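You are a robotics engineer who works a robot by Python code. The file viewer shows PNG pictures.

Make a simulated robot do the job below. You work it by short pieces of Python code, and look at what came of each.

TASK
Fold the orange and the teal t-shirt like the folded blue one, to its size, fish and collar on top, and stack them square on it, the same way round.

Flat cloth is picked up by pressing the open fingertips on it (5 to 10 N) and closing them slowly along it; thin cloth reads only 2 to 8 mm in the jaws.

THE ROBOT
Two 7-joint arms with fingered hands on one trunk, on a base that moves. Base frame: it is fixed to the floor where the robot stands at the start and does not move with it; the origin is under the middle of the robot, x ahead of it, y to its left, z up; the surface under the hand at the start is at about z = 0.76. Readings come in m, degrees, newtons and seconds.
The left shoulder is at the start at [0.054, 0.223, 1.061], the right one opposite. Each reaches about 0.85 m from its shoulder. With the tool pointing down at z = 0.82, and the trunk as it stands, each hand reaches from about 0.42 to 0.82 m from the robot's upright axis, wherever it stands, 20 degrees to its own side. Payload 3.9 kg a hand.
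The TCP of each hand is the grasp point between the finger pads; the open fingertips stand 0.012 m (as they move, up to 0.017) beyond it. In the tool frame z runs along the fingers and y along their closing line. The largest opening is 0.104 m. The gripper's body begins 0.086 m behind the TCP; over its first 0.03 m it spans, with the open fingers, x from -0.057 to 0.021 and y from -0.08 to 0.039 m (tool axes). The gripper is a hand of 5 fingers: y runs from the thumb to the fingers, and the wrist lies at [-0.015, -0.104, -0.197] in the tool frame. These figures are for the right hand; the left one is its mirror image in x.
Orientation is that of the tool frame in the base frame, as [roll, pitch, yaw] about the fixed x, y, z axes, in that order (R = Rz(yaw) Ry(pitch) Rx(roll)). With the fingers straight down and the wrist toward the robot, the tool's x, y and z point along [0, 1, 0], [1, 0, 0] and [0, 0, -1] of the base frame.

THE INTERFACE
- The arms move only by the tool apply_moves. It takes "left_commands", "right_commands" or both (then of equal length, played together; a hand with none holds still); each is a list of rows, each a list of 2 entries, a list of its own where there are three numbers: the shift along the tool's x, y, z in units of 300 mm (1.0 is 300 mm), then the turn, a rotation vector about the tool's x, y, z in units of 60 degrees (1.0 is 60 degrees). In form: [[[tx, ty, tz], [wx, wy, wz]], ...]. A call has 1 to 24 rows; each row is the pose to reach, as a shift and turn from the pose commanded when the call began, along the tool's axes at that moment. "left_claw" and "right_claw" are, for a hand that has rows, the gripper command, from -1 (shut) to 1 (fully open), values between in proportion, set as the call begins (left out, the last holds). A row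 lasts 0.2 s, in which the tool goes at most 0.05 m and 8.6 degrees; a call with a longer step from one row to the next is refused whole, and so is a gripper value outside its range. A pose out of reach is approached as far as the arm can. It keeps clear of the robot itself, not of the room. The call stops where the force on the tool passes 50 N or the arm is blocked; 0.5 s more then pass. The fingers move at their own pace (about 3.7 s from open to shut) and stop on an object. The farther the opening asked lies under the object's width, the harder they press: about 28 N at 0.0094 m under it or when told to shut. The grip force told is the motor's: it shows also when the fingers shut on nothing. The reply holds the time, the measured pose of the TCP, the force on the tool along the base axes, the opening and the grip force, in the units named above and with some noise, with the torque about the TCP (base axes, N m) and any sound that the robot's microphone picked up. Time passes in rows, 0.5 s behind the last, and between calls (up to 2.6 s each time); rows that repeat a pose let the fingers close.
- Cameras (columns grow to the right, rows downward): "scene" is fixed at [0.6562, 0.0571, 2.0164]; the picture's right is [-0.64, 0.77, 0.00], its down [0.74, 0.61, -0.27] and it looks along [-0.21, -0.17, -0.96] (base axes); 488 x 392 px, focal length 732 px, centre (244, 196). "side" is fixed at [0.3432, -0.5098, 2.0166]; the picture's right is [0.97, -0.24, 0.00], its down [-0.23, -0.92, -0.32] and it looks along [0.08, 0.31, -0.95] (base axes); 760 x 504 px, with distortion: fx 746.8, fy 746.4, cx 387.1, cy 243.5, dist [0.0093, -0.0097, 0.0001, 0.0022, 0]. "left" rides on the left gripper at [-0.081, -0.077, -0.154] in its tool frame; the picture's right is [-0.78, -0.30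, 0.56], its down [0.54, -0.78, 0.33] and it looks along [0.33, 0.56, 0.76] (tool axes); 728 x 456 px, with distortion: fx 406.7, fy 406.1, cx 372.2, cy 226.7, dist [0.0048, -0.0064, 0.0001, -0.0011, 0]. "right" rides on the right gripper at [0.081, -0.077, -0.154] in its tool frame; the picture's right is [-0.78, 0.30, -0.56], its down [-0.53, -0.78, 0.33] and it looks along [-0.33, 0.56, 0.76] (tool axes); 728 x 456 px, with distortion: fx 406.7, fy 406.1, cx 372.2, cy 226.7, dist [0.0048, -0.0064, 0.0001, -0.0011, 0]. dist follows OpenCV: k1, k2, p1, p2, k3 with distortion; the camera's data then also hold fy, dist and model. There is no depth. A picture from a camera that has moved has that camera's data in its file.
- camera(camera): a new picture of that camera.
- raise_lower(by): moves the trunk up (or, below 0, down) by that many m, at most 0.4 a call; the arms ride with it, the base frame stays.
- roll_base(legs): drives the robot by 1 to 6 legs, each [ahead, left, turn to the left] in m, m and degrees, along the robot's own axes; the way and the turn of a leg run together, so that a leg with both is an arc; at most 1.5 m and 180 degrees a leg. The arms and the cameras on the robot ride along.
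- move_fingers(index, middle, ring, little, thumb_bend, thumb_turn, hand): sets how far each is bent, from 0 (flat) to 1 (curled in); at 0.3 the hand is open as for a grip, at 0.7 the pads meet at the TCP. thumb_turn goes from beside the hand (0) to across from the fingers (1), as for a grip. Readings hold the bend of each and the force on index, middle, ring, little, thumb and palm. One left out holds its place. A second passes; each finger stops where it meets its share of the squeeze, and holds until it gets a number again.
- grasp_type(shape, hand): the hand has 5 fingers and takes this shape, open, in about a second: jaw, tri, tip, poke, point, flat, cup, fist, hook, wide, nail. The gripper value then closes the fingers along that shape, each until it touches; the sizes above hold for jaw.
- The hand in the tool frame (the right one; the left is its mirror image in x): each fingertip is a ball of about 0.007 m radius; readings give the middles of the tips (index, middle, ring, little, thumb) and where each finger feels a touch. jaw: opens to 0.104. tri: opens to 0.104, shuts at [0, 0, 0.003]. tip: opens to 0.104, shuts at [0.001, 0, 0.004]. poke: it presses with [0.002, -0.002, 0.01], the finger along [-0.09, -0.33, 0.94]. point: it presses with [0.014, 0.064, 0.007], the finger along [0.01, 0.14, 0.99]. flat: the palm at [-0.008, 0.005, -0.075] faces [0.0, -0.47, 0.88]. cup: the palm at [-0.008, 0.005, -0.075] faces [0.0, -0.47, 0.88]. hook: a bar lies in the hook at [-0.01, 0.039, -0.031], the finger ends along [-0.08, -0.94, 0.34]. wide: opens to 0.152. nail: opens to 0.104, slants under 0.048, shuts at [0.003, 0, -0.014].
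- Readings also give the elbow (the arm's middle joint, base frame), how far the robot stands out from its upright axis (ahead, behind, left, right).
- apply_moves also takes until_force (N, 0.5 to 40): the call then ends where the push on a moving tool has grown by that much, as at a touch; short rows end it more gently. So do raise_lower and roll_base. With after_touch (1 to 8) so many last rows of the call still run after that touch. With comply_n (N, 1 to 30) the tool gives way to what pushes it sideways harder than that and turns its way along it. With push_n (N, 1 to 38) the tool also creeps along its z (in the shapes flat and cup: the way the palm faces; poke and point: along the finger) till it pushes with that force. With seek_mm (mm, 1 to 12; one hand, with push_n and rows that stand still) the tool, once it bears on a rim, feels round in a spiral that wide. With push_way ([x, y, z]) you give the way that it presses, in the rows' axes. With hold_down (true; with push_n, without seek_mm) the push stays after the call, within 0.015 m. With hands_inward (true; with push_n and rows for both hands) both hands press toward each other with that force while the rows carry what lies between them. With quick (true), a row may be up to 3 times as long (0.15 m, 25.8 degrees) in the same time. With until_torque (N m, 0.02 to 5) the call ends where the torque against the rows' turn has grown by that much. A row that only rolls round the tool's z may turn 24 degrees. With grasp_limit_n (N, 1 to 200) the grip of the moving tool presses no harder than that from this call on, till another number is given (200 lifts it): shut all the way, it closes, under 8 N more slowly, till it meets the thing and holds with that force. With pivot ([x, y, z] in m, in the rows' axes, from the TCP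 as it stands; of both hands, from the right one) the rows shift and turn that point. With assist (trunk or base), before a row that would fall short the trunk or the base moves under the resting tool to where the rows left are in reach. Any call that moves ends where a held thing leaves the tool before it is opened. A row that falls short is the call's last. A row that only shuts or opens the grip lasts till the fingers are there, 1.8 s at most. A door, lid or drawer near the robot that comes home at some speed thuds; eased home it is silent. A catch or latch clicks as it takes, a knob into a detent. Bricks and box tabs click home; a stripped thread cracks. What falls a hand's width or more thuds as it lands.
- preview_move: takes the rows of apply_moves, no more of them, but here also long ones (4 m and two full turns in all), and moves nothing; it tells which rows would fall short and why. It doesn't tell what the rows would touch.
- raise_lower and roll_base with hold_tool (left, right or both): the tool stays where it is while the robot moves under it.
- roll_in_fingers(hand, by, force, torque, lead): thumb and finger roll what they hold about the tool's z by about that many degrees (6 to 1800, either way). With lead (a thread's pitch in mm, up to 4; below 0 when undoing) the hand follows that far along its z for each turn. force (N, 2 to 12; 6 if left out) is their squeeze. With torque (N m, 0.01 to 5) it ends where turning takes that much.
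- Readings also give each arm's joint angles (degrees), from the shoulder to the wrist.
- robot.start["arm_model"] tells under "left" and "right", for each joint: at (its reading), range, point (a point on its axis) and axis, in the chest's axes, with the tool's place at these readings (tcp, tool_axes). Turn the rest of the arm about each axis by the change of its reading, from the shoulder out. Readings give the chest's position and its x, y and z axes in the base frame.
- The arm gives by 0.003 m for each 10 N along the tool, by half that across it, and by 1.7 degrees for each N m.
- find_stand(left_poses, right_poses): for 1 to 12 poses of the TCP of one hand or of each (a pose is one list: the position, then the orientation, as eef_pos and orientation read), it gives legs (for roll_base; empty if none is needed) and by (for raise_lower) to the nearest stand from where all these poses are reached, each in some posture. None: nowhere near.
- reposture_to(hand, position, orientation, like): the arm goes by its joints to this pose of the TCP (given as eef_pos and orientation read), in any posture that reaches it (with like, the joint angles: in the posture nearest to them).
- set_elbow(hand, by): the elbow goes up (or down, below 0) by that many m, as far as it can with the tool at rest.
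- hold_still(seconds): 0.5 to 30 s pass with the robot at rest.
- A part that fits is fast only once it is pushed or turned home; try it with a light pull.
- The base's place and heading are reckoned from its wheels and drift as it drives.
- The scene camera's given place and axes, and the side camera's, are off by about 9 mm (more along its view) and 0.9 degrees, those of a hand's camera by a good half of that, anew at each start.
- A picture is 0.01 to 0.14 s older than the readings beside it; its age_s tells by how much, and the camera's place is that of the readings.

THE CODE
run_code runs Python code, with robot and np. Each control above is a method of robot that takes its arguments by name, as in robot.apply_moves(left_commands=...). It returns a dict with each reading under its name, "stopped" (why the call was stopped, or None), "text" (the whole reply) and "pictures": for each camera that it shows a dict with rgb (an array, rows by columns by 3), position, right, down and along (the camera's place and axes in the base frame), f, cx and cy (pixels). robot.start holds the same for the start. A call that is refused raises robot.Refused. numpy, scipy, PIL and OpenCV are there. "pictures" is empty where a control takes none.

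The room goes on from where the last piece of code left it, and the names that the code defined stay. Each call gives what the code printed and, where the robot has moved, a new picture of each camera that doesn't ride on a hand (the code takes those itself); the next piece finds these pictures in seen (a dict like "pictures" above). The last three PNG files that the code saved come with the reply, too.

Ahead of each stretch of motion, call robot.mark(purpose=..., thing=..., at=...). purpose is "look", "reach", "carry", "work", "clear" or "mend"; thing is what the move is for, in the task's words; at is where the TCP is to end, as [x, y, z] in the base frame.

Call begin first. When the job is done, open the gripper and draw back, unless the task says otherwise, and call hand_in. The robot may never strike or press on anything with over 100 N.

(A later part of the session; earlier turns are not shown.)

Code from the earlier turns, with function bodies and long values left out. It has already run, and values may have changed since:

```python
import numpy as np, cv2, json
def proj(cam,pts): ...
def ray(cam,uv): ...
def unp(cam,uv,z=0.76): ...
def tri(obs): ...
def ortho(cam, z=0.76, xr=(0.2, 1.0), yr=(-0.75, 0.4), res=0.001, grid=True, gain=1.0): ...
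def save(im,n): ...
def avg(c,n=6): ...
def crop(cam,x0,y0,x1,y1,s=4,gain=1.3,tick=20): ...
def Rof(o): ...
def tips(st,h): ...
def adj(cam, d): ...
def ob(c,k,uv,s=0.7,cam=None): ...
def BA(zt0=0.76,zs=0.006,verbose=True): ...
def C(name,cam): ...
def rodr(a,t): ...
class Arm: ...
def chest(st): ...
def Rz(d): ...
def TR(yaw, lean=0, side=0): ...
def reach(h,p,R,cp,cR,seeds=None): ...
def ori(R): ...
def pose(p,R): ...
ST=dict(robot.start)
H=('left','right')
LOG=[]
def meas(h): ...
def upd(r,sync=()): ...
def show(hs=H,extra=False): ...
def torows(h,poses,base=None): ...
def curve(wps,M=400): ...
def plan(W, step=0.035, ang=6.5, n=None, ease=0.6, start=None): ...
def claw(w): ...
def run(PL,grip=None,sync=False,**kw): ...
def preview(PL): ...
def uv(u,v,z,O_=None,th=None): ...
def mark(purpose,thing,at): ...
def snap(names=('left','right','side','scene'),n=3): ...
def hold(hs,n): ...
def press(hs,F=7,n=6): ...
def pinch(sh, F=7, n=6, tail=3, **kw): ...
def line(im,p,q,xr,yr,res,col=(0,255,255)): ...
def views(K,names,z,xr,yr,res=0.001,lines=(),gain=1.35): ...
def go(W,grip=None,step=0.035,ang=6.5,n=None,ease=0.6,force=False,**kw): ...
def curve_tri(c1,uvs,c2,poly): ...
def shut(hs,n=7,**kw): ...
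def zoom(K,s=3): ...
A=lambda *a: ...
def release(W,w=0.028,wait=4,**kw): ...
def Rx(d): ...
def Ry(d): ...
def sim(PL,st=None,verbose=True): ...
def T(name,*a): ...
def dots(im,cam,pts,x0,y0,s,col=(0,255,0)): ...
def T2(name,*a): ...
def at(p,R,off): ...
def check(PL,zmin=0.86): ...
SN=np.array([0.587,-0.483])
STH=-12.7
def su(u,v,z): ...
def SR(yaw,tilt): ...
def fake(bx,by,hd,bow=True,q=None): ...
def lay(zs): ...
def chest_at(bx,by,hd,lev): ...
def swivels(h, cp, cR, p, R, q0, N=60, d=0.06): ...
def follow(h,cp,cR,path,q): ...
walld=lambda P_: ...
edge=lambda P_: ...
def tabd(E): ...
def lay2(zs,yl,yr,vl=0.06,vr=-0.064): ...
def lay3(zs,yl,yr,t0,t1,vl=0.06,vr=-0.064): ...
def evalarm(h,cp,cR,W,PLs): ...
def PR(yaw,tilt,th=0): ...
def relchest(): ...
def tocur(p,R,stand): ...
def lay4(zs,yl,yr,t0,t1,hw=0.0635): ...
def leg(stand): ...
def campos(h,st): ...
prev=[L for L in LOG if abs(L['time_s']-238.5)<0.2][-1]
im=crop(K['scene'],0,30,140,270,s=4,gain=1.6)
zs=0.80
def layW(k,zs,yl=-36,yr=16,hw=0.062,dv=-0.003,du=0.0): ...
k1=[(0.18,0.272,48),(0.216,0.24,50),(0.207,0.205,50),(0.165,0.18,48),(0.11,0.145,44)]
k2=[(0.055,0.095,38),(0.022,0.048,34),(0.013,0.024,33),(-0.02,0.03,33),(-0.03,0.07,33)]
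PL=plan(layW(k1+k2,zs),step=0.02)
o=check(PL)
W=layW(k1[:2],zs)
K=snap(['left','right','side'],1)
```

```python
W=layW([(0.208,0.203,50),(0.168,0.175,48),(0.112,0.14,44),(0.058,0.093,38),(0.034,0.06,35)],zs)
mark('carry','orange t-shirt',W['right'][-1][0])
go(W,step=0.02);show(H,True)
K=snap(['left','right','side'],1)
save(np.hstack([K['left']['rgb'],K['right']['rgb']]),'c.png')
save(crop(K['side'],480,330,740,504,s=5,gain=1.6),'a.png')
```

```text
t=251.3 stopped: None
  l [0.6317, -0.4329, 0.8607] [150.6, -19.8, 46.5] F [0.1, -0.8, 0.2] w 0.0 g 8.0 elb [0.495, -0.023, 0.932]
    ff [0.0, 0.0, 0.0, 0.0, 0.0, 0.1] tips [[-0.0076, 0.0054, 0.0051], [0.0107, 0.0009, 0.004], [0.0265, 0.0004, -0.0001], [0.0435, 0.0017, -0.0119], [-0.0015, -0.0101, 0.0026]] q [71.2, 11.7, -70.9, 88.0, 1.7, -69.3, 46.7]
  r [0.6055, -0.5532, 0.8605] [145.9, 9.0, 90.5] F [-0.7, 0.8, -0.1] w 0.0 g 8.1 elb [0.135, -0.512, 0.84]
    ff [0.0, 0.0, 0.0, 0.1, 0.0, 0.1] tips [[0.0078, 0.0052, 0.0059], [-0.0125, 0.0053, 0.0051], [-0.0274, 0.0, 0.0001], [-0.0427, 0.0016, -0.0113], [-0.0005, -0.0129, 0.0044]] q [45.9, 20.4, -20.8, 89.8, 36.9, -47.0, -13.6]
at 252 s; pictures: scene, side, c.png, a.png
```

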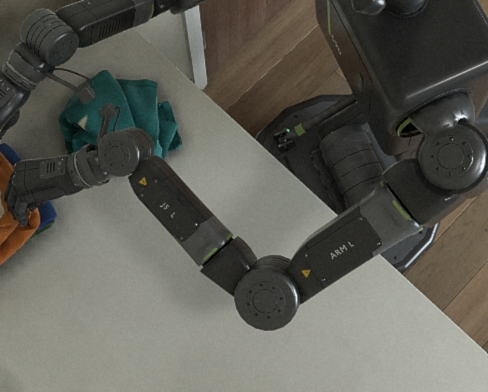

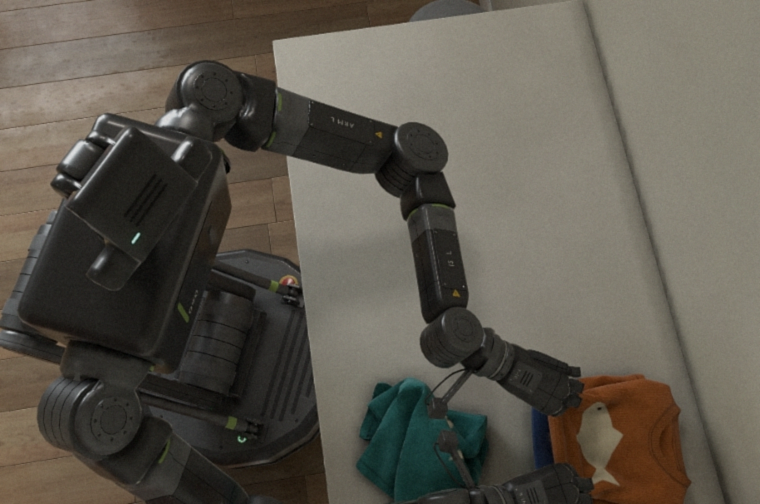

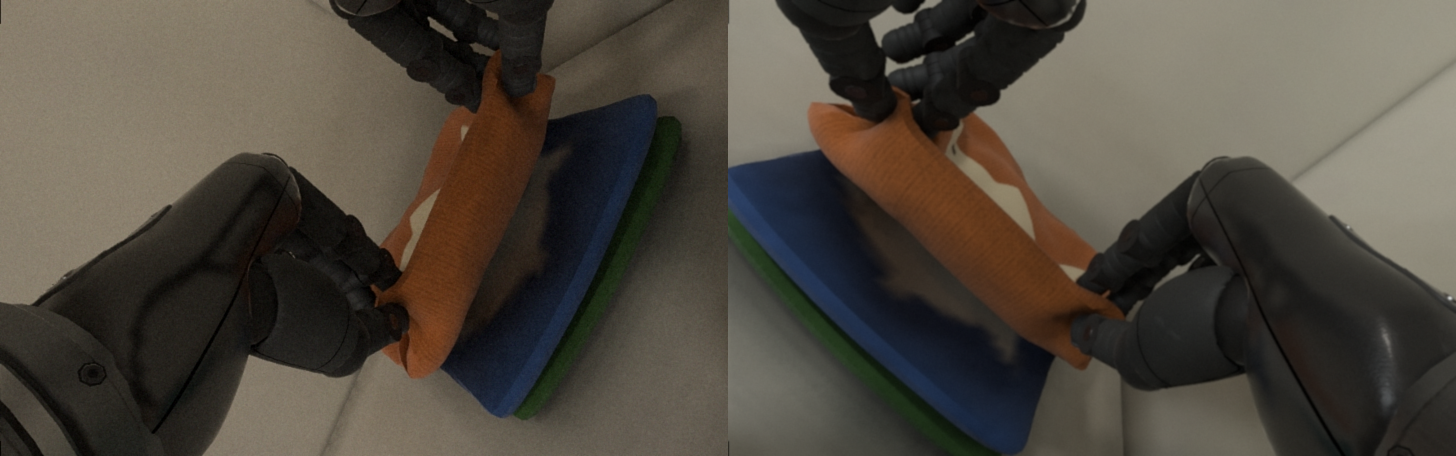

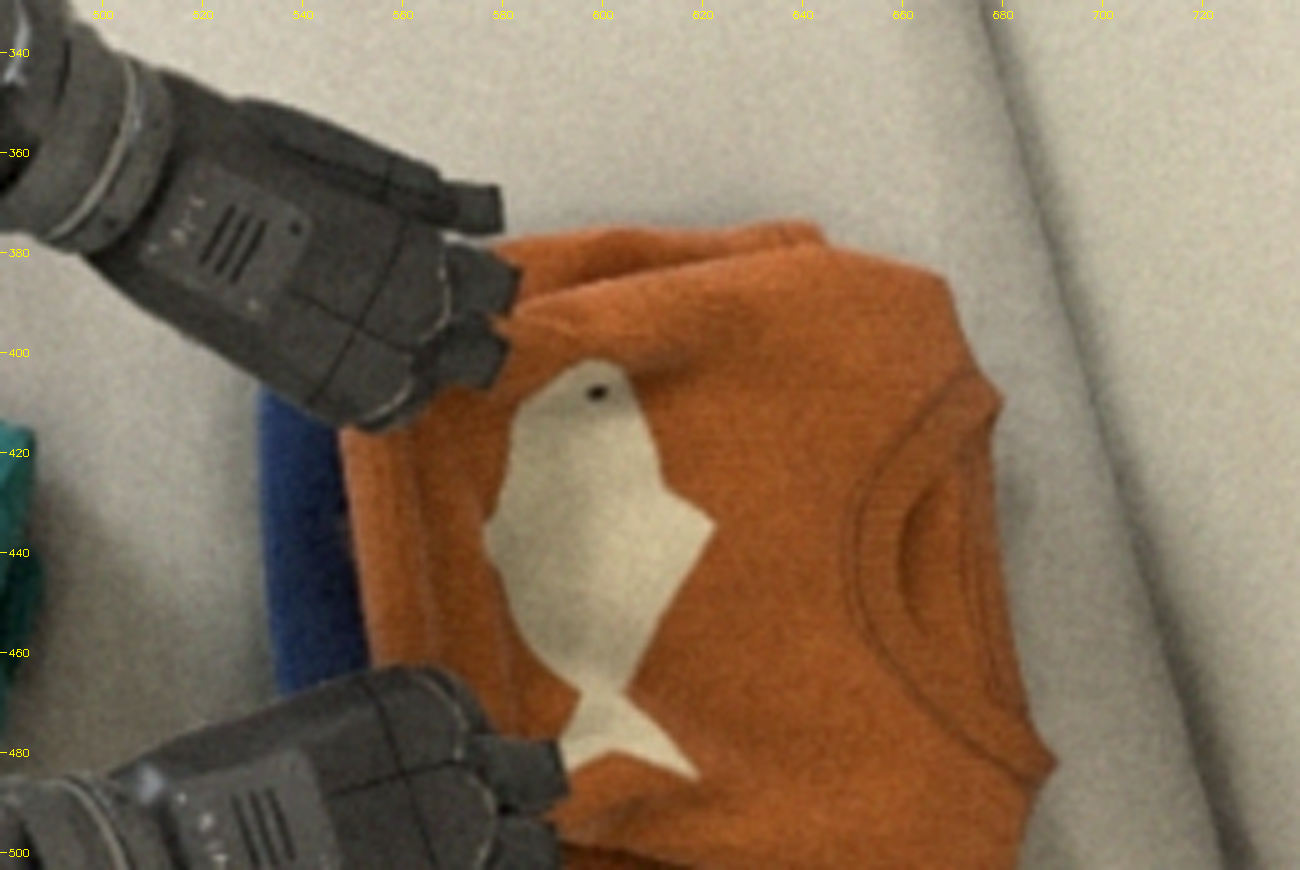

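```python
def tosu(p):
    p=np.atleast_2d(p);return np.round((p-np.r_[SN,0])@Rz(STH),3)
print('collar tips',tosu(unp(K['side'],[(679,409),(690,483)],0.815)))
print('shoulder L, hem L',tosu(unp(K['side'],[(668,385),(642,375),(603,376),(640,379)],0.815)))
print('blue tips',tosu([[0.809,-0.480,0.8],[0.787,-0.576,0.8]]),'blue corners',tosu([[0.609,-0.401,.8],[0.570,-0.566,.8],[0.798,-0.4375,.8],[0.758,-0.610,.8]]))
print('fold edge',tosu(unp(K['side'],[(547,416),(553,462)],0.845)))
print('blue near (hand cams)',tosu(T2('NL',(K['left'],(503,414)),(K['right'],(2,166)))),tosu(T2('NR',(K['left'],(653,97)),(K['right'],(298,456)))))
for h in H: print(h,tosu(meas(h)[0]))
```

```text
collar tips [[ 0.225  0.047  0.815]
 [ 0.226 -0.064  0.815]]
shoulder L, hem L [[0.214 0.084 0.815]
 [0.175 0.101 0.815]
 [0.113 0.101 0.815]
 [0.171 0.095 0.815]]
blue tips [[ 0.216  0.052  0.8  ]
 [ 0.216 -0.047  0.8  ]] blue corners [[ 0.003  0.085  0.8  ]
 [ 0.002 -0.085  0.8  ]
 [ 0.196  0.091  0.8  ]
 [ 0.195 -0.086  0.8  ]]
fold edge [[ 0.012  0.037  0.845]
 [ 0.015 -0.031  0.845]]
NL [ 0.6    -0.4076  0.8036] [array([-5.9, -2.6]), array([-5.9,  4.9])]
NR [ 0.5745 -0.5749  0.7892] [array([ 2. , -0.2]), array([ 0.6, -1.9])]
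blue near (hand cams) [[-0.004  0.076  0.804]] [[ 0.008 -0.092  0.789]]
left [[0.033 0.059 0.861]]
right [[ 0.033 -0.064  0.86 ]]
at 252 s; pictures: none, as the robot has not moved
```

```python
W=layW([(0.020,0.047,34),(0.014,0.036,33)],zs,dv=-0.002,hw=0.063)
mark('carry','orange t-shirt',W['right'][-1][0])
go(W,step=0.012);show(H)
W=layW([(0.010,0.060,33),(0.0,0.105,33)],zs,dv=-0.002,hw=0.065)
PL=plan(W,step=0.02);o=check(PL)
mark('clear','orange t-shirt',W['right'][-1][0])
release(W,w=0.03,wait=5,step=0.02);show(H,True)
K=snap(['left','right','side'],2)
save(np.hstack([K['left']['rgb'],K['right']['rgb']]),'c.png')
save(crop(K['side'],480,330,740,504,s=5,gain=1.6),'a.png')
```

```text
t=253.0 stopped: None
  l [0.613, -0.4263, 0.837] [152.0, -18.6, 46.1] F [0.2, -1.1, 0.5] w 0.0 g 8.1 elb [0.489, -0.017, 0.917]
  r [0.5862, -0.549, 0.837] [147.9, 8.8, 90.7] F [-0.2, 1.2, -0.1] w 0.0 g 8.1 elb [0.116, -0.511, 0.829]
left elbow min z 0.920 min y -0.026 end [ 0.502 -0.026  0.945] wrist end [ 0.491 -0.341  1.007] minz 0.948 q [ 74.  12. -68.  96.   7. -78.  44.] err 0.0002
right elbow min z 0.832 min y -0.529 end [ 0.128 -0.529  0.85 ] wrist end [ 0.431 -0.551  0.998] minz 0.939 q [ 47.  24. -19.  99.  38. -58.  -9.] err 0.0001
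t=257.0 stopped: None
  l [0.6003, -0.4212, 0.9057] [152.0, -18.6, 46.1] F [0.2, 0.4, 0.1] w 0.0304 g 0.2 elb [0.501, -0.024, 0.946]
    ff [0.1, 0.0, 0.0, 0.0, 0.0, 0.0] tips [[-0.0061, 0.0217, 0.0036], [0.0111, 0.0224, 0.0041], [0.0274, 0.0216, 0.0012], [0.0428, 0.0239, -0.0116], [-0.0001, -0.0236, 0.0031]] q [73.7, 12.0, -68.1, 96.4, 6.5, -78.8, 44.5]
  r [0.572, -0.548, 0.9058] [147.9, 8.8, 90.7] F [-0.7, -0.1, 0.0] w 0.0301 g 0.0 elb [0.127, -0.529, 0.85]
    ff [0.0, 0.0, 0.0, 0.0, 0.0, 0.1] tips [[0.0058, 0.0216, 0.0039], [-0.011, 0.0222, 0.0035], [-0.0269, 0.0221, 0.0], [-0.0428, 0.0247, -0.0133], [-0.0004, -0.0222, 0.0036]] q [47.1, 23.7, -19.1, 99.3, 37.4, -57.7, -8.1]
at 257 s; pictures: scene, side, c.png, a.png
```

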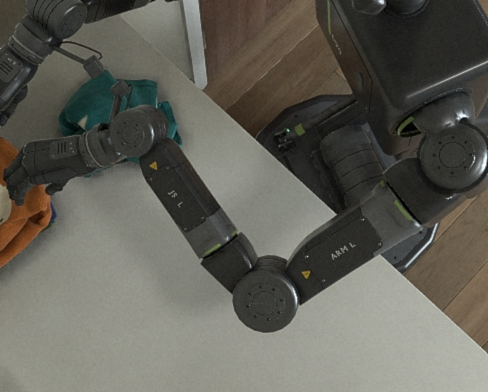

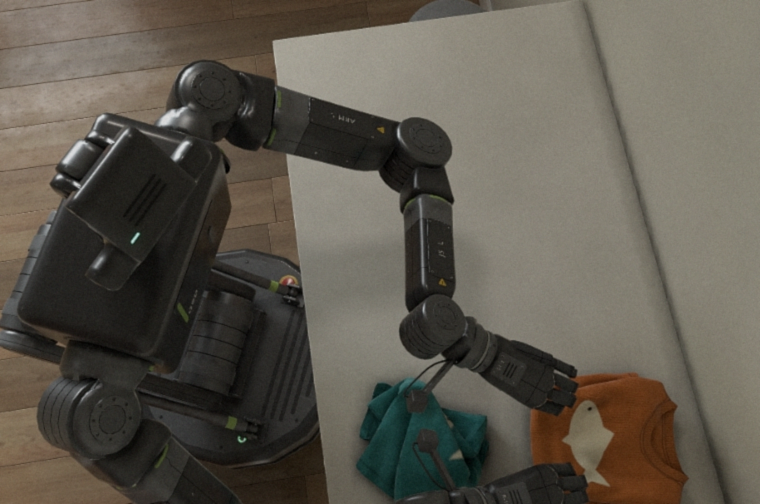

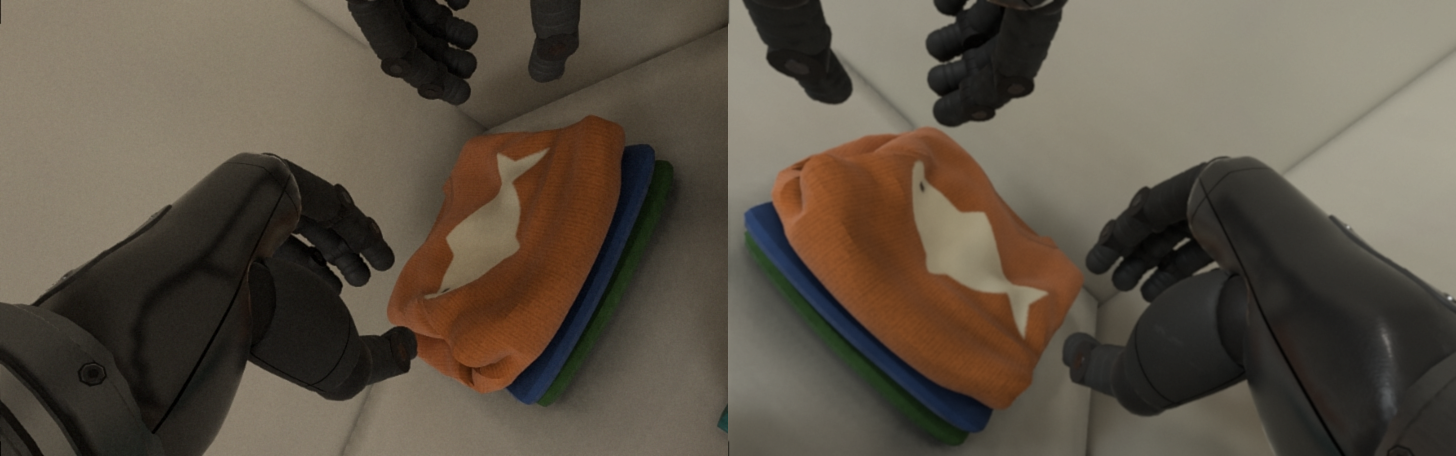

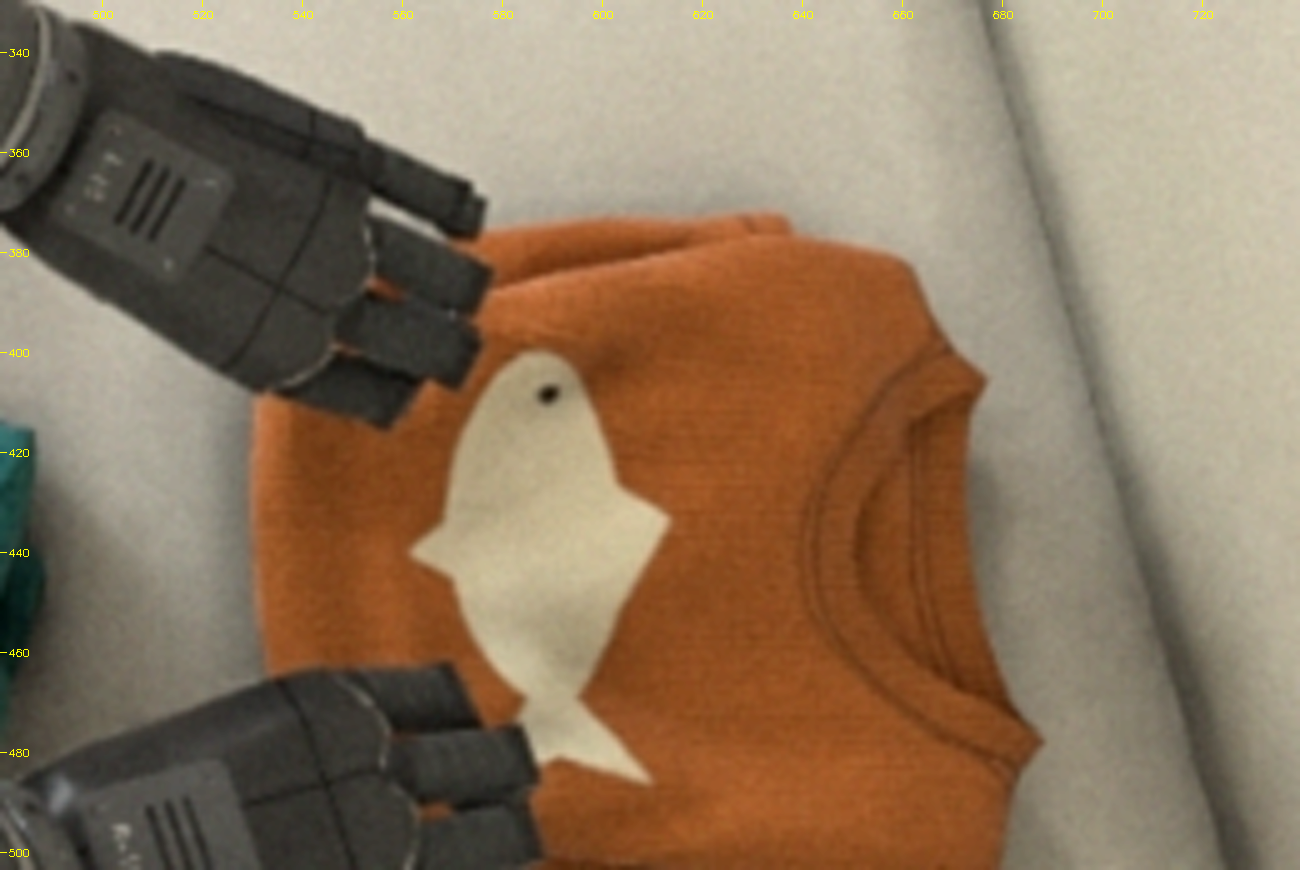

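```python
for n,l,r,s in[('eye',(441,284),(194,186),(589,408)),('lowfin',(518,250),(200,273),(562,440)),('topfin',(446,237),(257,212),(613,433)),('tail1',(497,153),(319,292),(610,486)),('tail2',(550,148),(297,342),None)]:
    a=[(K['left'],l),(K['right'],r)]+([(K['side'],s)] if s else [])
    print('   ',tosu(T2(n,*a)))
print('collar tips',tosu(unp(K['side'],[(677,406),(688,478)],0.82)))
print('near edge',tosu(unp(K['side'],[(531,410),(530,440),(533,462)],0.82)))
print('left',tosu(unp(K['side'],[(600,373),(635,372),(660,382)],0.815)))
save(np.hstack([crop(K['left'],380,90,700,420,s=2,gain=1.7),crop(K['right'],10,110,370,440,s=2,gain=1.7)]),'c.png')
```

```text
eye [ 0.6741 -0.4563  0.8346] [array([0.5, 6. ]), array([ 3.7, -2.7]), array([-0.2,  2.4])]
    [[0.079 0.045 0.835]]
lowfin [ 0.6225 -0.4902  0.8209] [array([1.1, 2.1]), array([ 1., -3.]), array([-0.2,  1.2])]
    [[0.036 0.001 0.821]]
topfin [ 0.6978 -0.5     0.8344] [array([-1.4,  2.4]), array([-0.3, -1. ]), array([-0.1,  2. ])]
    [[0.112 0.008 0.834]]
tail1 [ 0.6674 -0.571   0.8337] [array([-0.5,  3.2]), array([ 1.7, -1.2]), array([-0.6,  1.4])]
    [[ 0.098 -0.068  0.834]]
tail2 [ 0.6124 -0.5619  0.829 ] [array([2.1, 0.2]), array([ 1.1, -1.9])]
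    [[ 0.042 -0.071  0.829]]
collar tips [[ 0.221  0.051  0.82 ]
 [ 0.222 -0.057  0.82 ]]
near edge [[-0.007  0.049  0.82 ]
 [-0.012  0.004  0.82 ]
 [-0.011 -0.029  0.82 ]]
left [[0.108 0.105 0.815]
 [0.164 0.106 0.815]
 [0.202 0.089 0.815]]
at 257 s; pictures: c.png
```

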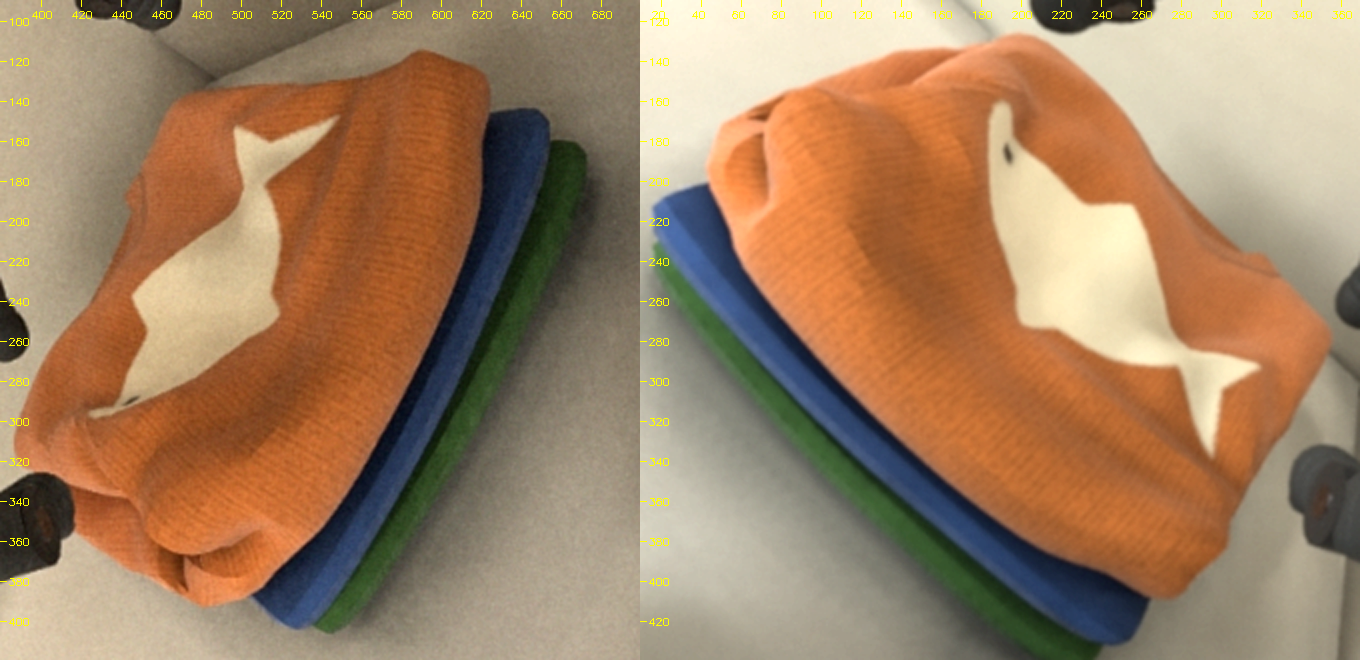

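```python
W={'left':[(A(0.62,-0.33,0.965),TR(-55,15)),(A(0.64,-0.20,0.98),TR(-58,5))],'right':[(su(0.01,-0.06,0.96),SR(12,30)),(su(0.02,-0.05,1.0),SR(10,28))]}
PL=plan(W,step=0.03);o=check(PL)
print(walld(o['right'][0]).min(),o['right'][0][-1])
mark('clear','orange t-shirt',W['right'][-1][0])
go(W,step=0.03);show(H)
WORK=(0.0,0.02,0.0);print(leg(WORK))
```

```text
left elbow min z 0.950 min y -0.016 end [0.524 0.153 0.998] wrist end [ 0.608 -0.12   1.126] minz 1.020 q [ 77.  44. -42. 105.  67. -85.  18.] err 0.0001
right elbow min z 0.853 min y -0.533 end [ 0.199 -0.531  0.911] wrist end [ 0.461 -0.534  1.104] minz 1.006 q [ 64.  18. -21.  94.  33. -74.   2.] err 0.0002
0.11796134598036323 [ 0.19899362 -0.53143654  0.9111901 ]
t=260.4 stopped: None
  l [0.6392, -0.1997, 0.98] [175.0, 0.1, 32.0] F [0.4, 0.2, -0.1] w 0.0304 g 0.1 elb [0.524, 0.156, 1.0]
  r [0.5945, -0.5357, 1.0008] [152.6, 4.8, 86.4] F [-0.6, -0.2, -0.1] w 0.03 g 0.1 elb [0.198, -0.533, 0.912]
[-0.0945871456524148, 0.09794618959913595, 28.1]
at 260 s; pictures: scene, side
```

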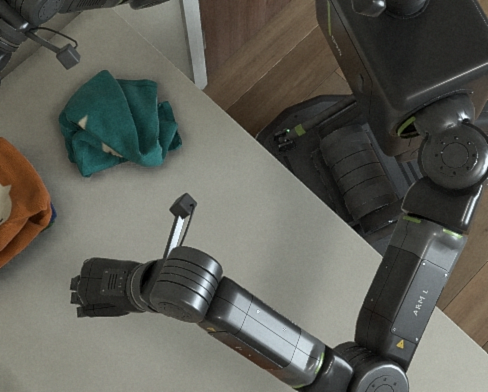

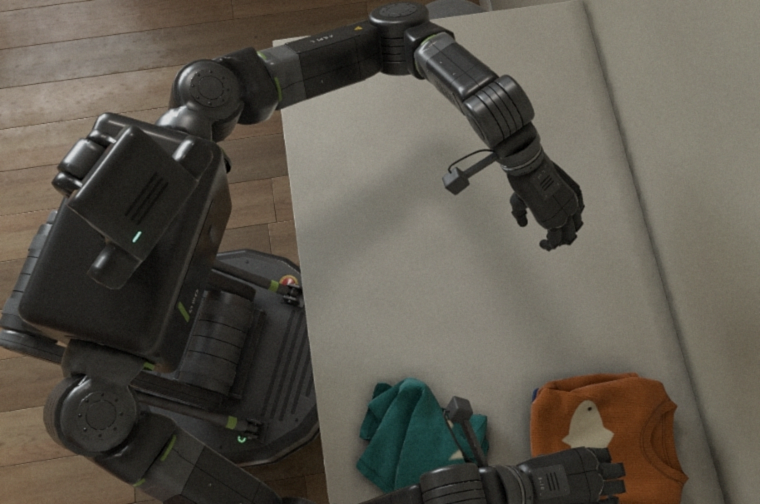

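```python
K=snap(['left','right','side','scene'],4);K_stack1=K
save(np.hstack([K['left']['rgb'],K['right']['rgb']]),'c.png')
save(np.hstack([crop(K['scene'],45,55,195,195,s=6,gain=1.9),crop(K['side'],345,364,505,504,s=6,gain=1.9)]),'a.png')
```

```text
at 260 s; pictures: c.png, a.png
```

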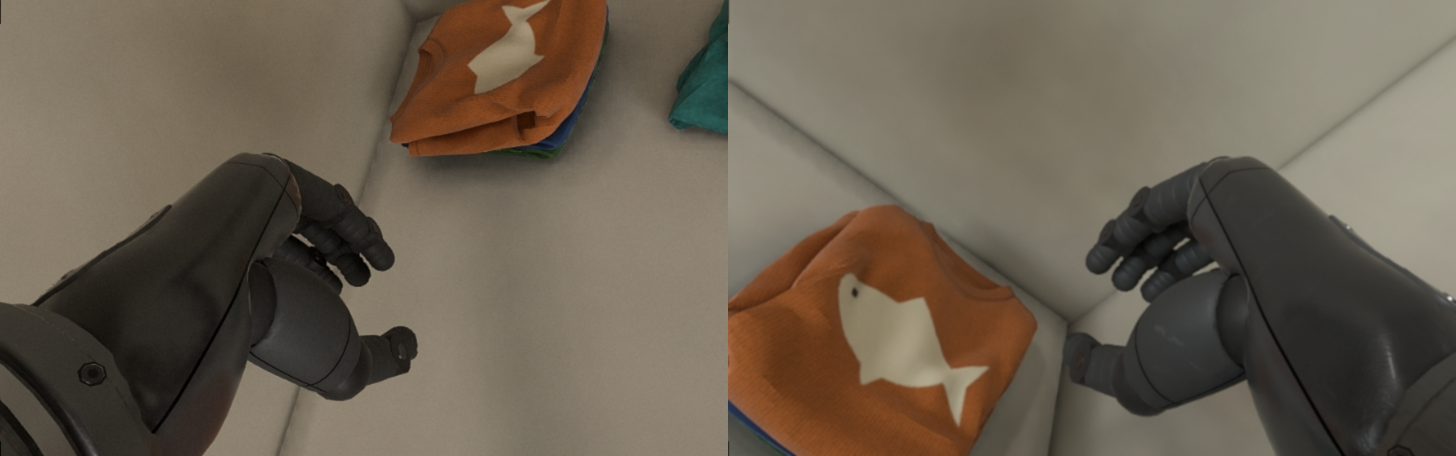

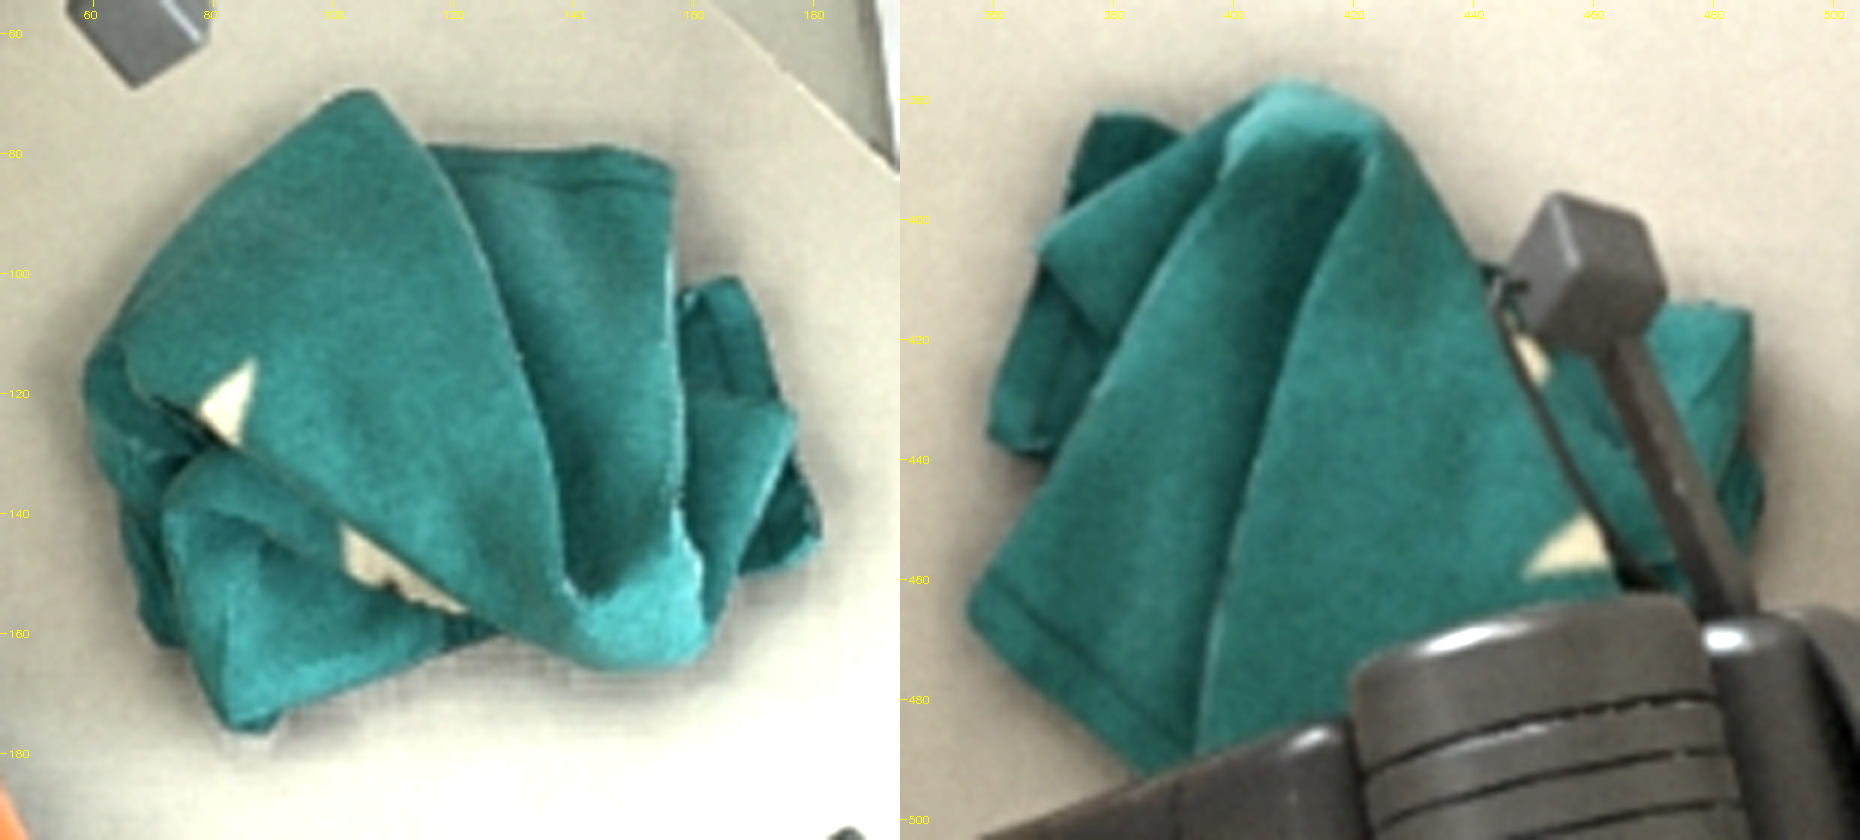

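```python
mark('reach','teal t-shirt',(0.72,-0.12,1.0))
upd(robot.roll_base(legs=[leg(WORK)]),sync=H);show(H,True);print(ST['robot x, y, heading'],ST['chest position'])
K=snap(['side','scene'],4);K_teal0=K
save(views(K,['scene','side'],0.785,(0.25,0.85),(-0.66,-0.28),0.0006,gain=1.7),'b.png')
save(np.hstack([crop(K['scene'],45,55,195,195,s=6,gain=1.9),crop(K['side'],345,364,505,504,s=6,gain=1.9)]),'a.png')
```

```text
t=262.6 stopped: None
  l [0.5469, 0.2085, 0.9802] [175.0, 0.1, 60.7] F [-0.4, 0.6, -0.1] w 0.0304 g 0.0 elb [0.275, 0.464, 1.0]
    ff [0.0, 0.1, 0.1, 0.0, 0.1, 0.0] tips [[-0.0061, 0.0217, 0.0036], [0.0111, 0.0224, 0.0041], [0.0264, 0.0221, 0.0021], [0.0428, 0.0239, -0.0116], [-0.0001, -0.0236, 0.0031]] q [77.5, 44.3, -42.8, 105.0, 67.7, -84.9, 18.3]
  r [0.6694, -0.1074, 1.0017] [152.2, 4.8, 115.1] F [-0.5, -0.1, -0.3] w 0.03 g 0.1 elb [0.321, -0.296, 0.911]
    ff [0.0, 0.0, 0.0, 0.0, 0.0, 0.0] tips [[0.0058, 0.0216, 0.0039], [-0.011, 0.0222, 0.0035], [-0.0269, 0.0221, 0.0], [-0.0428, 0.0247, -0.0133], [-0.0004, -0.0222, 0.0036]] q [63.9, 18.2, -20.7, 94.8, 33.6, -74.6, 2.3]
[-0.0058, 0.0164, 0.7] [0.0095, 0.0196, 1.0768]
at 263 s; pictures: scene, side, b.png, a.png
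```

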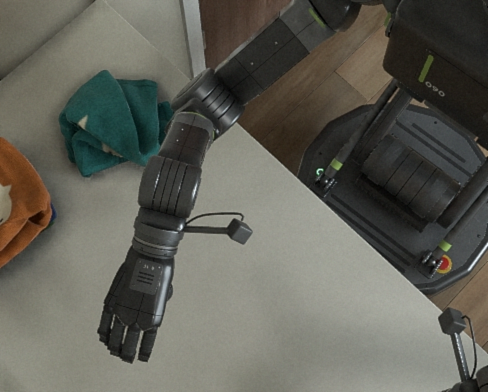

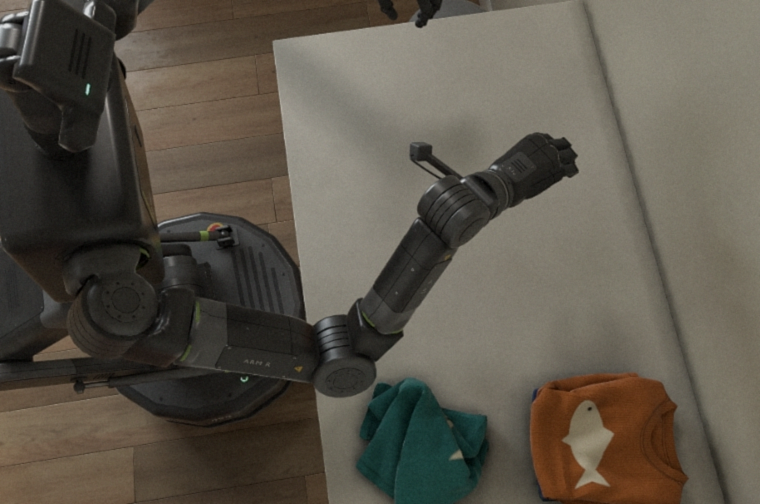

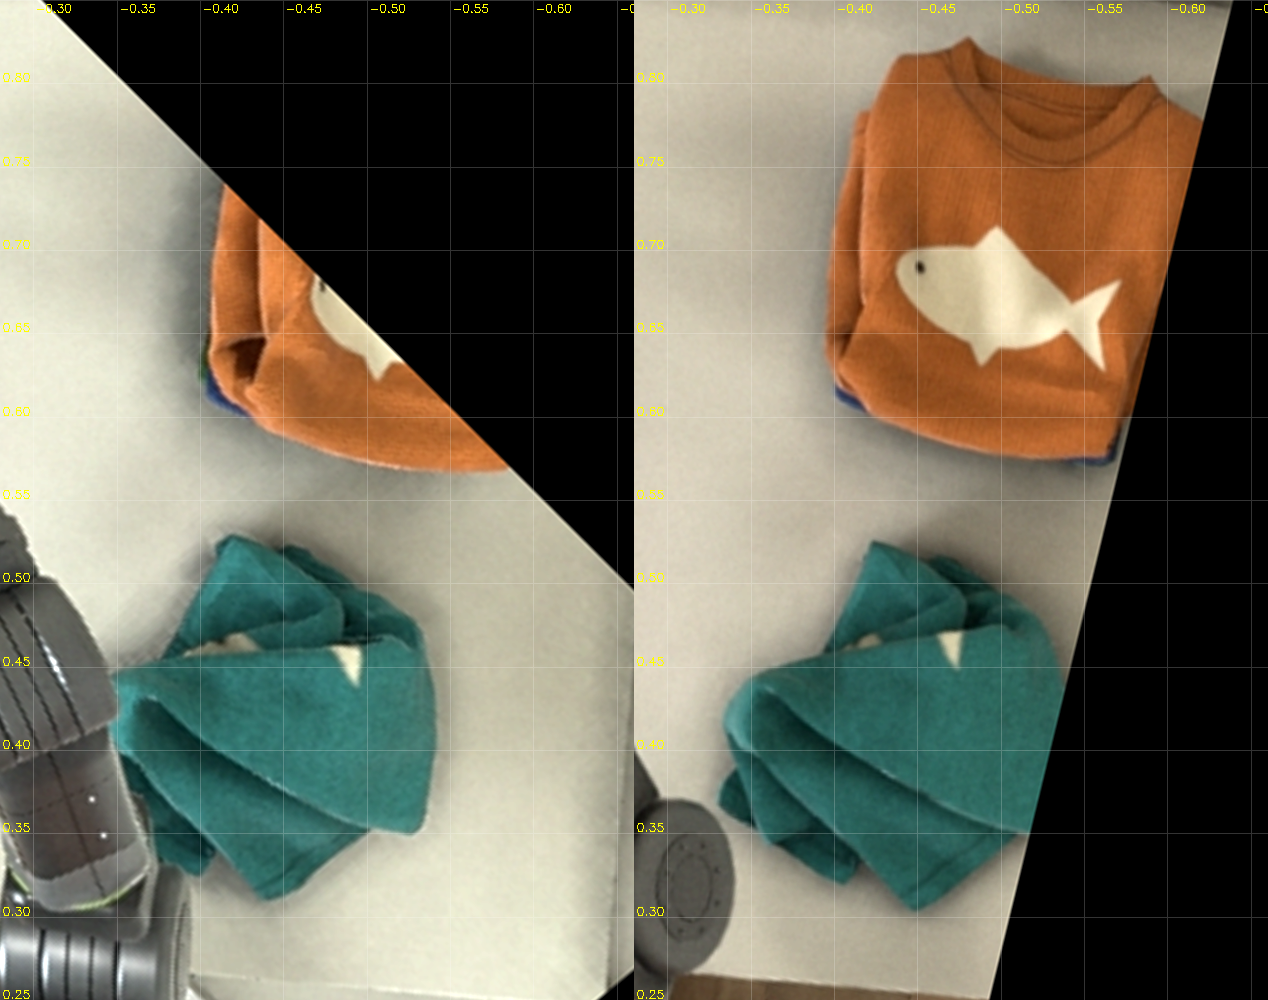

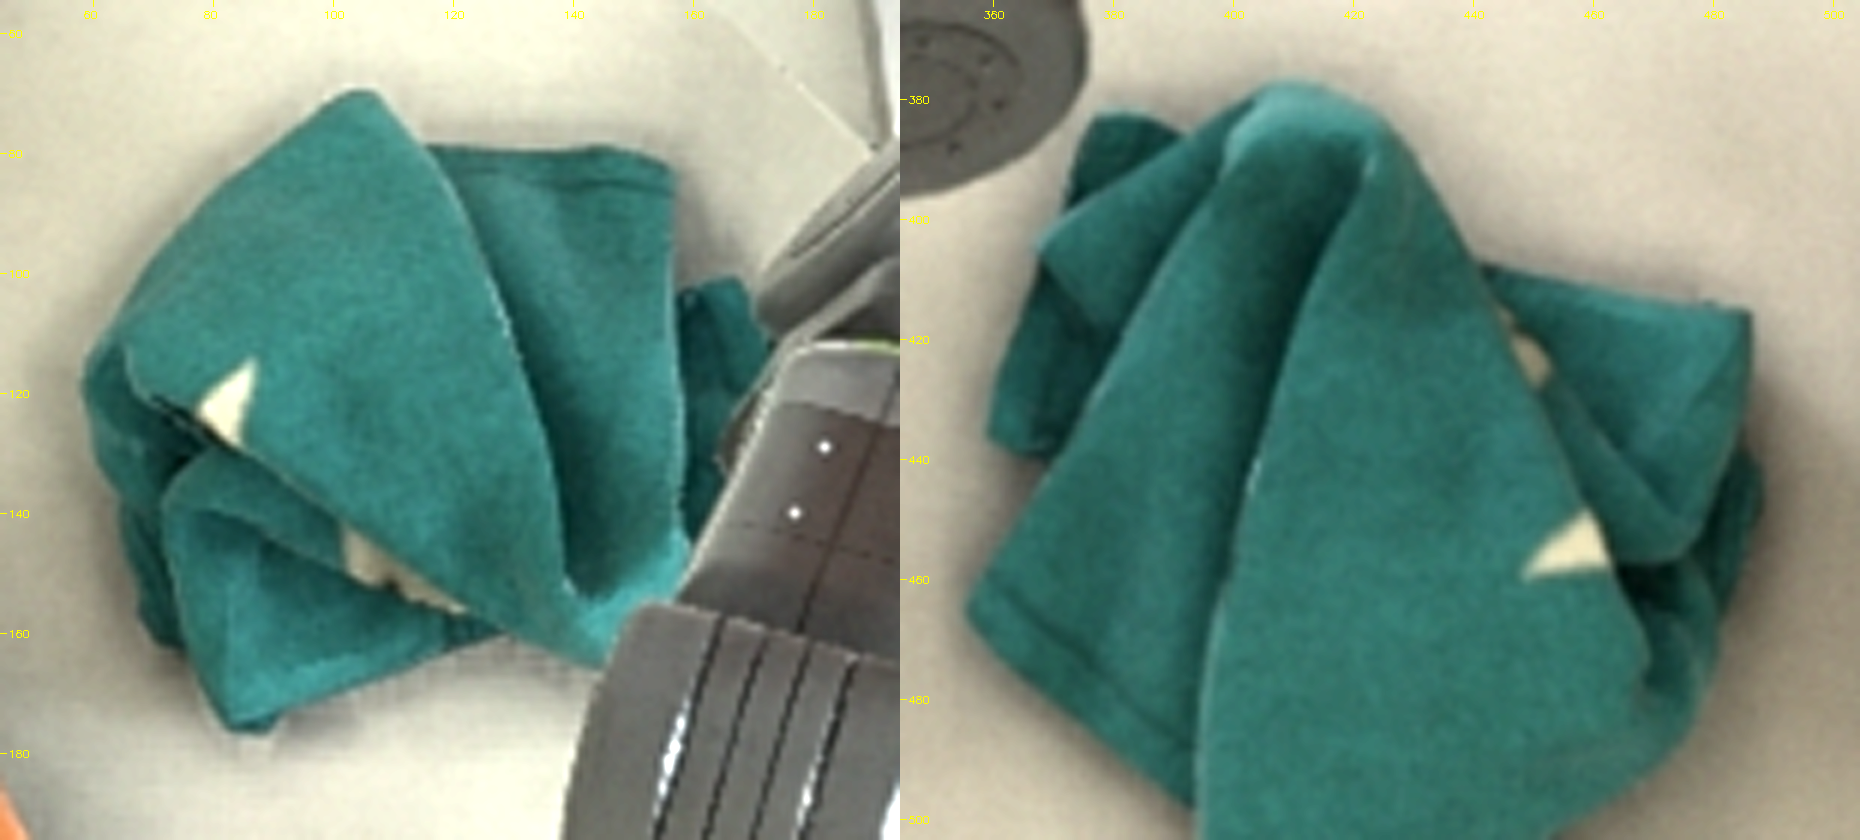

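```python
pa=T2('A',(K['scene'],(156.8,82.5)),(K['side'],(355.6,465)))
print(T2('cuff1',(K_stack1['scene'],(181,143)),(K['side'],(378,383))),T2('fin',(K['scene'],(87,114.5)),(K['side'],(448.5,459.5))))
print('hem',unp(K['side'],[(355.6,465),(370,480),(393,498)],0.772),'seam',unp(K['side'],[(355.6,465),(369,440),(381,421)],0.775))
cp,cR=chest(ST);q0=np.radians(ST['right_joint angles'])
for yaw in(-50,-10,15,38):
    sw=swivels('right',cp,cR,A(0.315,-0.445,0.775),TR(yaw),q0,d=0.3,N=12);sw.sort(key=lambda t:t[0][2])
    print('yaw',yaw)
    for q,e in sw[::2]: print('   ',np.round(np.degrees(q)),np.round(e,2),'wall %.2f tab %.2f'%(walld(e[None])[0],tabd(e[None])[0]))
for p in[(0.345,-0.15,0.78),(0.5,-0.15,1.0),(0.62,-0.15,1.25)]:
  for yaw,tilt in[(135,0),(160,0),(180,0),(160,30),(180,30),(180,60)]:
    sw=swivels('right',cp,cR,A(*p),PR(yaw,tilt),np.radians([107.7,24.5,-80.6,74.9,123.7,-93.2,-81.1]),d=0.3,N=8)
    print(p,yaw,tilt,len(sw),(np.round(np.degrees(sw[0][0])),np.round(sw[0][1],2)) if sw else '')
```

```text
A [ 0.3036 -0.4462  0.7647] [array([ 0., -0.]), array([0., 0.])]
cuff1 [ 0.3686 -0.3291  0.7745] [array([-0.3,  0.1]), array([-0.3, -0.1])]
fin [ 0.4453 -0.4751  0.8263] [array([ 0.1, -0. ]), array([0.1, 0. ])]
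[ 0.3685685  -0.32905541  0.77448952] [ 0.44525749 -0.47508179  0.82625918]
hem [[ 0.30380227 -0.44652649  0.772     ]
 [ 0.32079025 -0.47413298  0.772     ]
 [ 0.34962127 -0.50893296  0.772     ]] seam [[ 0.30389818 -0.44666974  0.775     ]
 [ 0.33354857 -0.41429704  0.775     ]
 [ 0.35935354 -0.38993325  0.775     ]]
yaw -50
    [-19.  42.  31. 136.  22. -96.  56.] [-0.04 -0.43  0.85] wall 0.20 tab 0.31
    [ -12.   33.   32.  136.   17. -100.   45.] [-0.02 -0.39  0.81] wall 0.24 tab 0.28
    [  -5.   24.   34.  136.   12. -103.   34.] [ 0.   -0.35  0.78] wall 0.29 tab 0.26
    [-47.  66.  40. 136.  31. -82.  83.] [-0.03 -0.51  0.99] wall 0.12 tab 0.36
    [  15.    0.   46.  136.   -7. -104.   -0.] [ 0.1  -0.22  0.75] wall 0.43 tab 0.17
    [  23.   -6.   51.  136.  -13. -102.  -11.] [ 0.14 -0.18  0.76] wall 0.47 tab 0.13
    [ 40. -17.  65. 136. -23. -96. -32.] [ 0.22 -0.12  0.81] wall 0.53 tab 0.07
yaw -10
    [-20.  35.  46. 130.  49. -82.   4.] [-0.06 -0.4   0.84] wall 0.23 tab 0.32
    [-11.  27.  47. 130.  45. -91.  -4.] [-0.03 -0.37  0.8 ] wall 0.27 tab 0.29
    [ -2.  20.  50. 130.  40. -99. -12.] [ 0.01 -0.33  0.77] wall 0.31 tab 0.25
    [   6.   14.   53.  130.   34. -105.  -21.] [ 0.05 -0.29  0.76] wall 0.35 tab 0.21
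yaw 15
    [-19.  38.  48. 121.  68. -83. -23.] [-0.05 -0.42  0.85] wall 0.21 tab 0.32
    [-10.  32.  50. 121.  63. -93. -28.] [-0.02 -0.39  0.81] wall 0.25 tab 0.28
    [  -1.   25.   52.  121.   57. -103.  -33.] [ 0.02 -0.36  0.78] wall 0.28 tab 0.24
yaw 38
    [-17.  44.  46. 112.  82. -88. -46.] [-0.03 -0.44  0.86] wall 0.19 tab 0.30
    [ -7.  37.  48. 112.  75. -99. -48.] [-0.   -0.41  0.83] wall 0.22 tab 0.26
    [   2.   31.   50.  112.   68. -109.  -51.] [ 0.03 -0.38  0.8 ] wall 0.26 tab 0.23
    [-63.  65.  59. 112. 104. -53. -48.] [-0.06 -0.51  1.02] wall 0.12 tab 0.40
(0.345, -0.15, 0.78) 135 0 10 (array([ 84.,  55., -90., 111., 115., -76., -85.]), array([ 0.25, -0.46,  1.02]))
(0.345, -0.15, 0.78) 160 0 8 (array([  85.,   47.,  -90.,  106.,  115.,  -90., -101.]), array([ 0.29, -0.42,  1.02]))
(0.345, -0.15, 0.78) 180 0 6 (array([  85.,   41.,  -91.,  105.,  112.,  -99., -114.]), array([ 0.31, -0.4 ,  1.01]))
(0.345, -0.15, 0.78) 160 30 10 (array([ 89.,  56., -96., 132.,  86., -73., -88.]), array([ 0.25, -0.46,  1.04]))
(0.345, -0.15, 0.78) 180 30 8 (array([ 92.,  48., -98., 130.,  85., -84., -97.]), array([ 0.28, -0.43,  1.04]))
(0.345, -0.15, 0.78) 180 60 0 
(0.5, -0.15, 1.0) 135 0 4 (array([ 106.,   33.,  -81.,   67.,  130., -108.,  -89.]), array([ 0.33, -0.36,  1.12]))
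(0.5, -0.15, 1.0) 160 0 2 (array([ 122.,   24., -114.,   59.,  146., -112., -122.]), array([ 0.34, -0.31,  1.19]))
(0.5, -0.15, 1.0) 180 0 1 (array([ 133.,   11., -143.,   57.,  159., -112., -154.]), array([ 0.33, -0.25,  1.24]))
(0.5, -0.15, 1.0) 160 30 7 (array([ 110.,   40.,  -81.,   92.,  112., -100., -106.]), array([ 0.31, -0.4 ,  1.13]))
(0.5, -0.15, 1.0) 180 30 6 (array([ 112.,   36.,  -83.,   91.,  108., -108., -120.]), array([ 0.32, -0.37,  1.14]))
(0.5, -0.15, 1.0) 180 60 8 (array([ 116.,   46.,  -88.,  118.,   86.,  -90., -107.]), array([ 0.28, -0.42,  1.15]))
(0.62, -0.15, 1.25) 135 0 0 
(0.62, -0.15, 1.25) 160 0 0 
(0.62, -0.15, 1.25) 180 0 0 
(0.62, -0.15, 1.25) 160 30 0 
(0.62, -0.15, 1.25) 180 30 0 
(0.62, -0.15, 1.25) 180 60 7 (array([ 134.,   19.,  -84.,   51.,   93., -106., -145.]), array([ 0.31, -0.28,  1.26]))
at 263 s; pictures: none, as the robot has not moved
```

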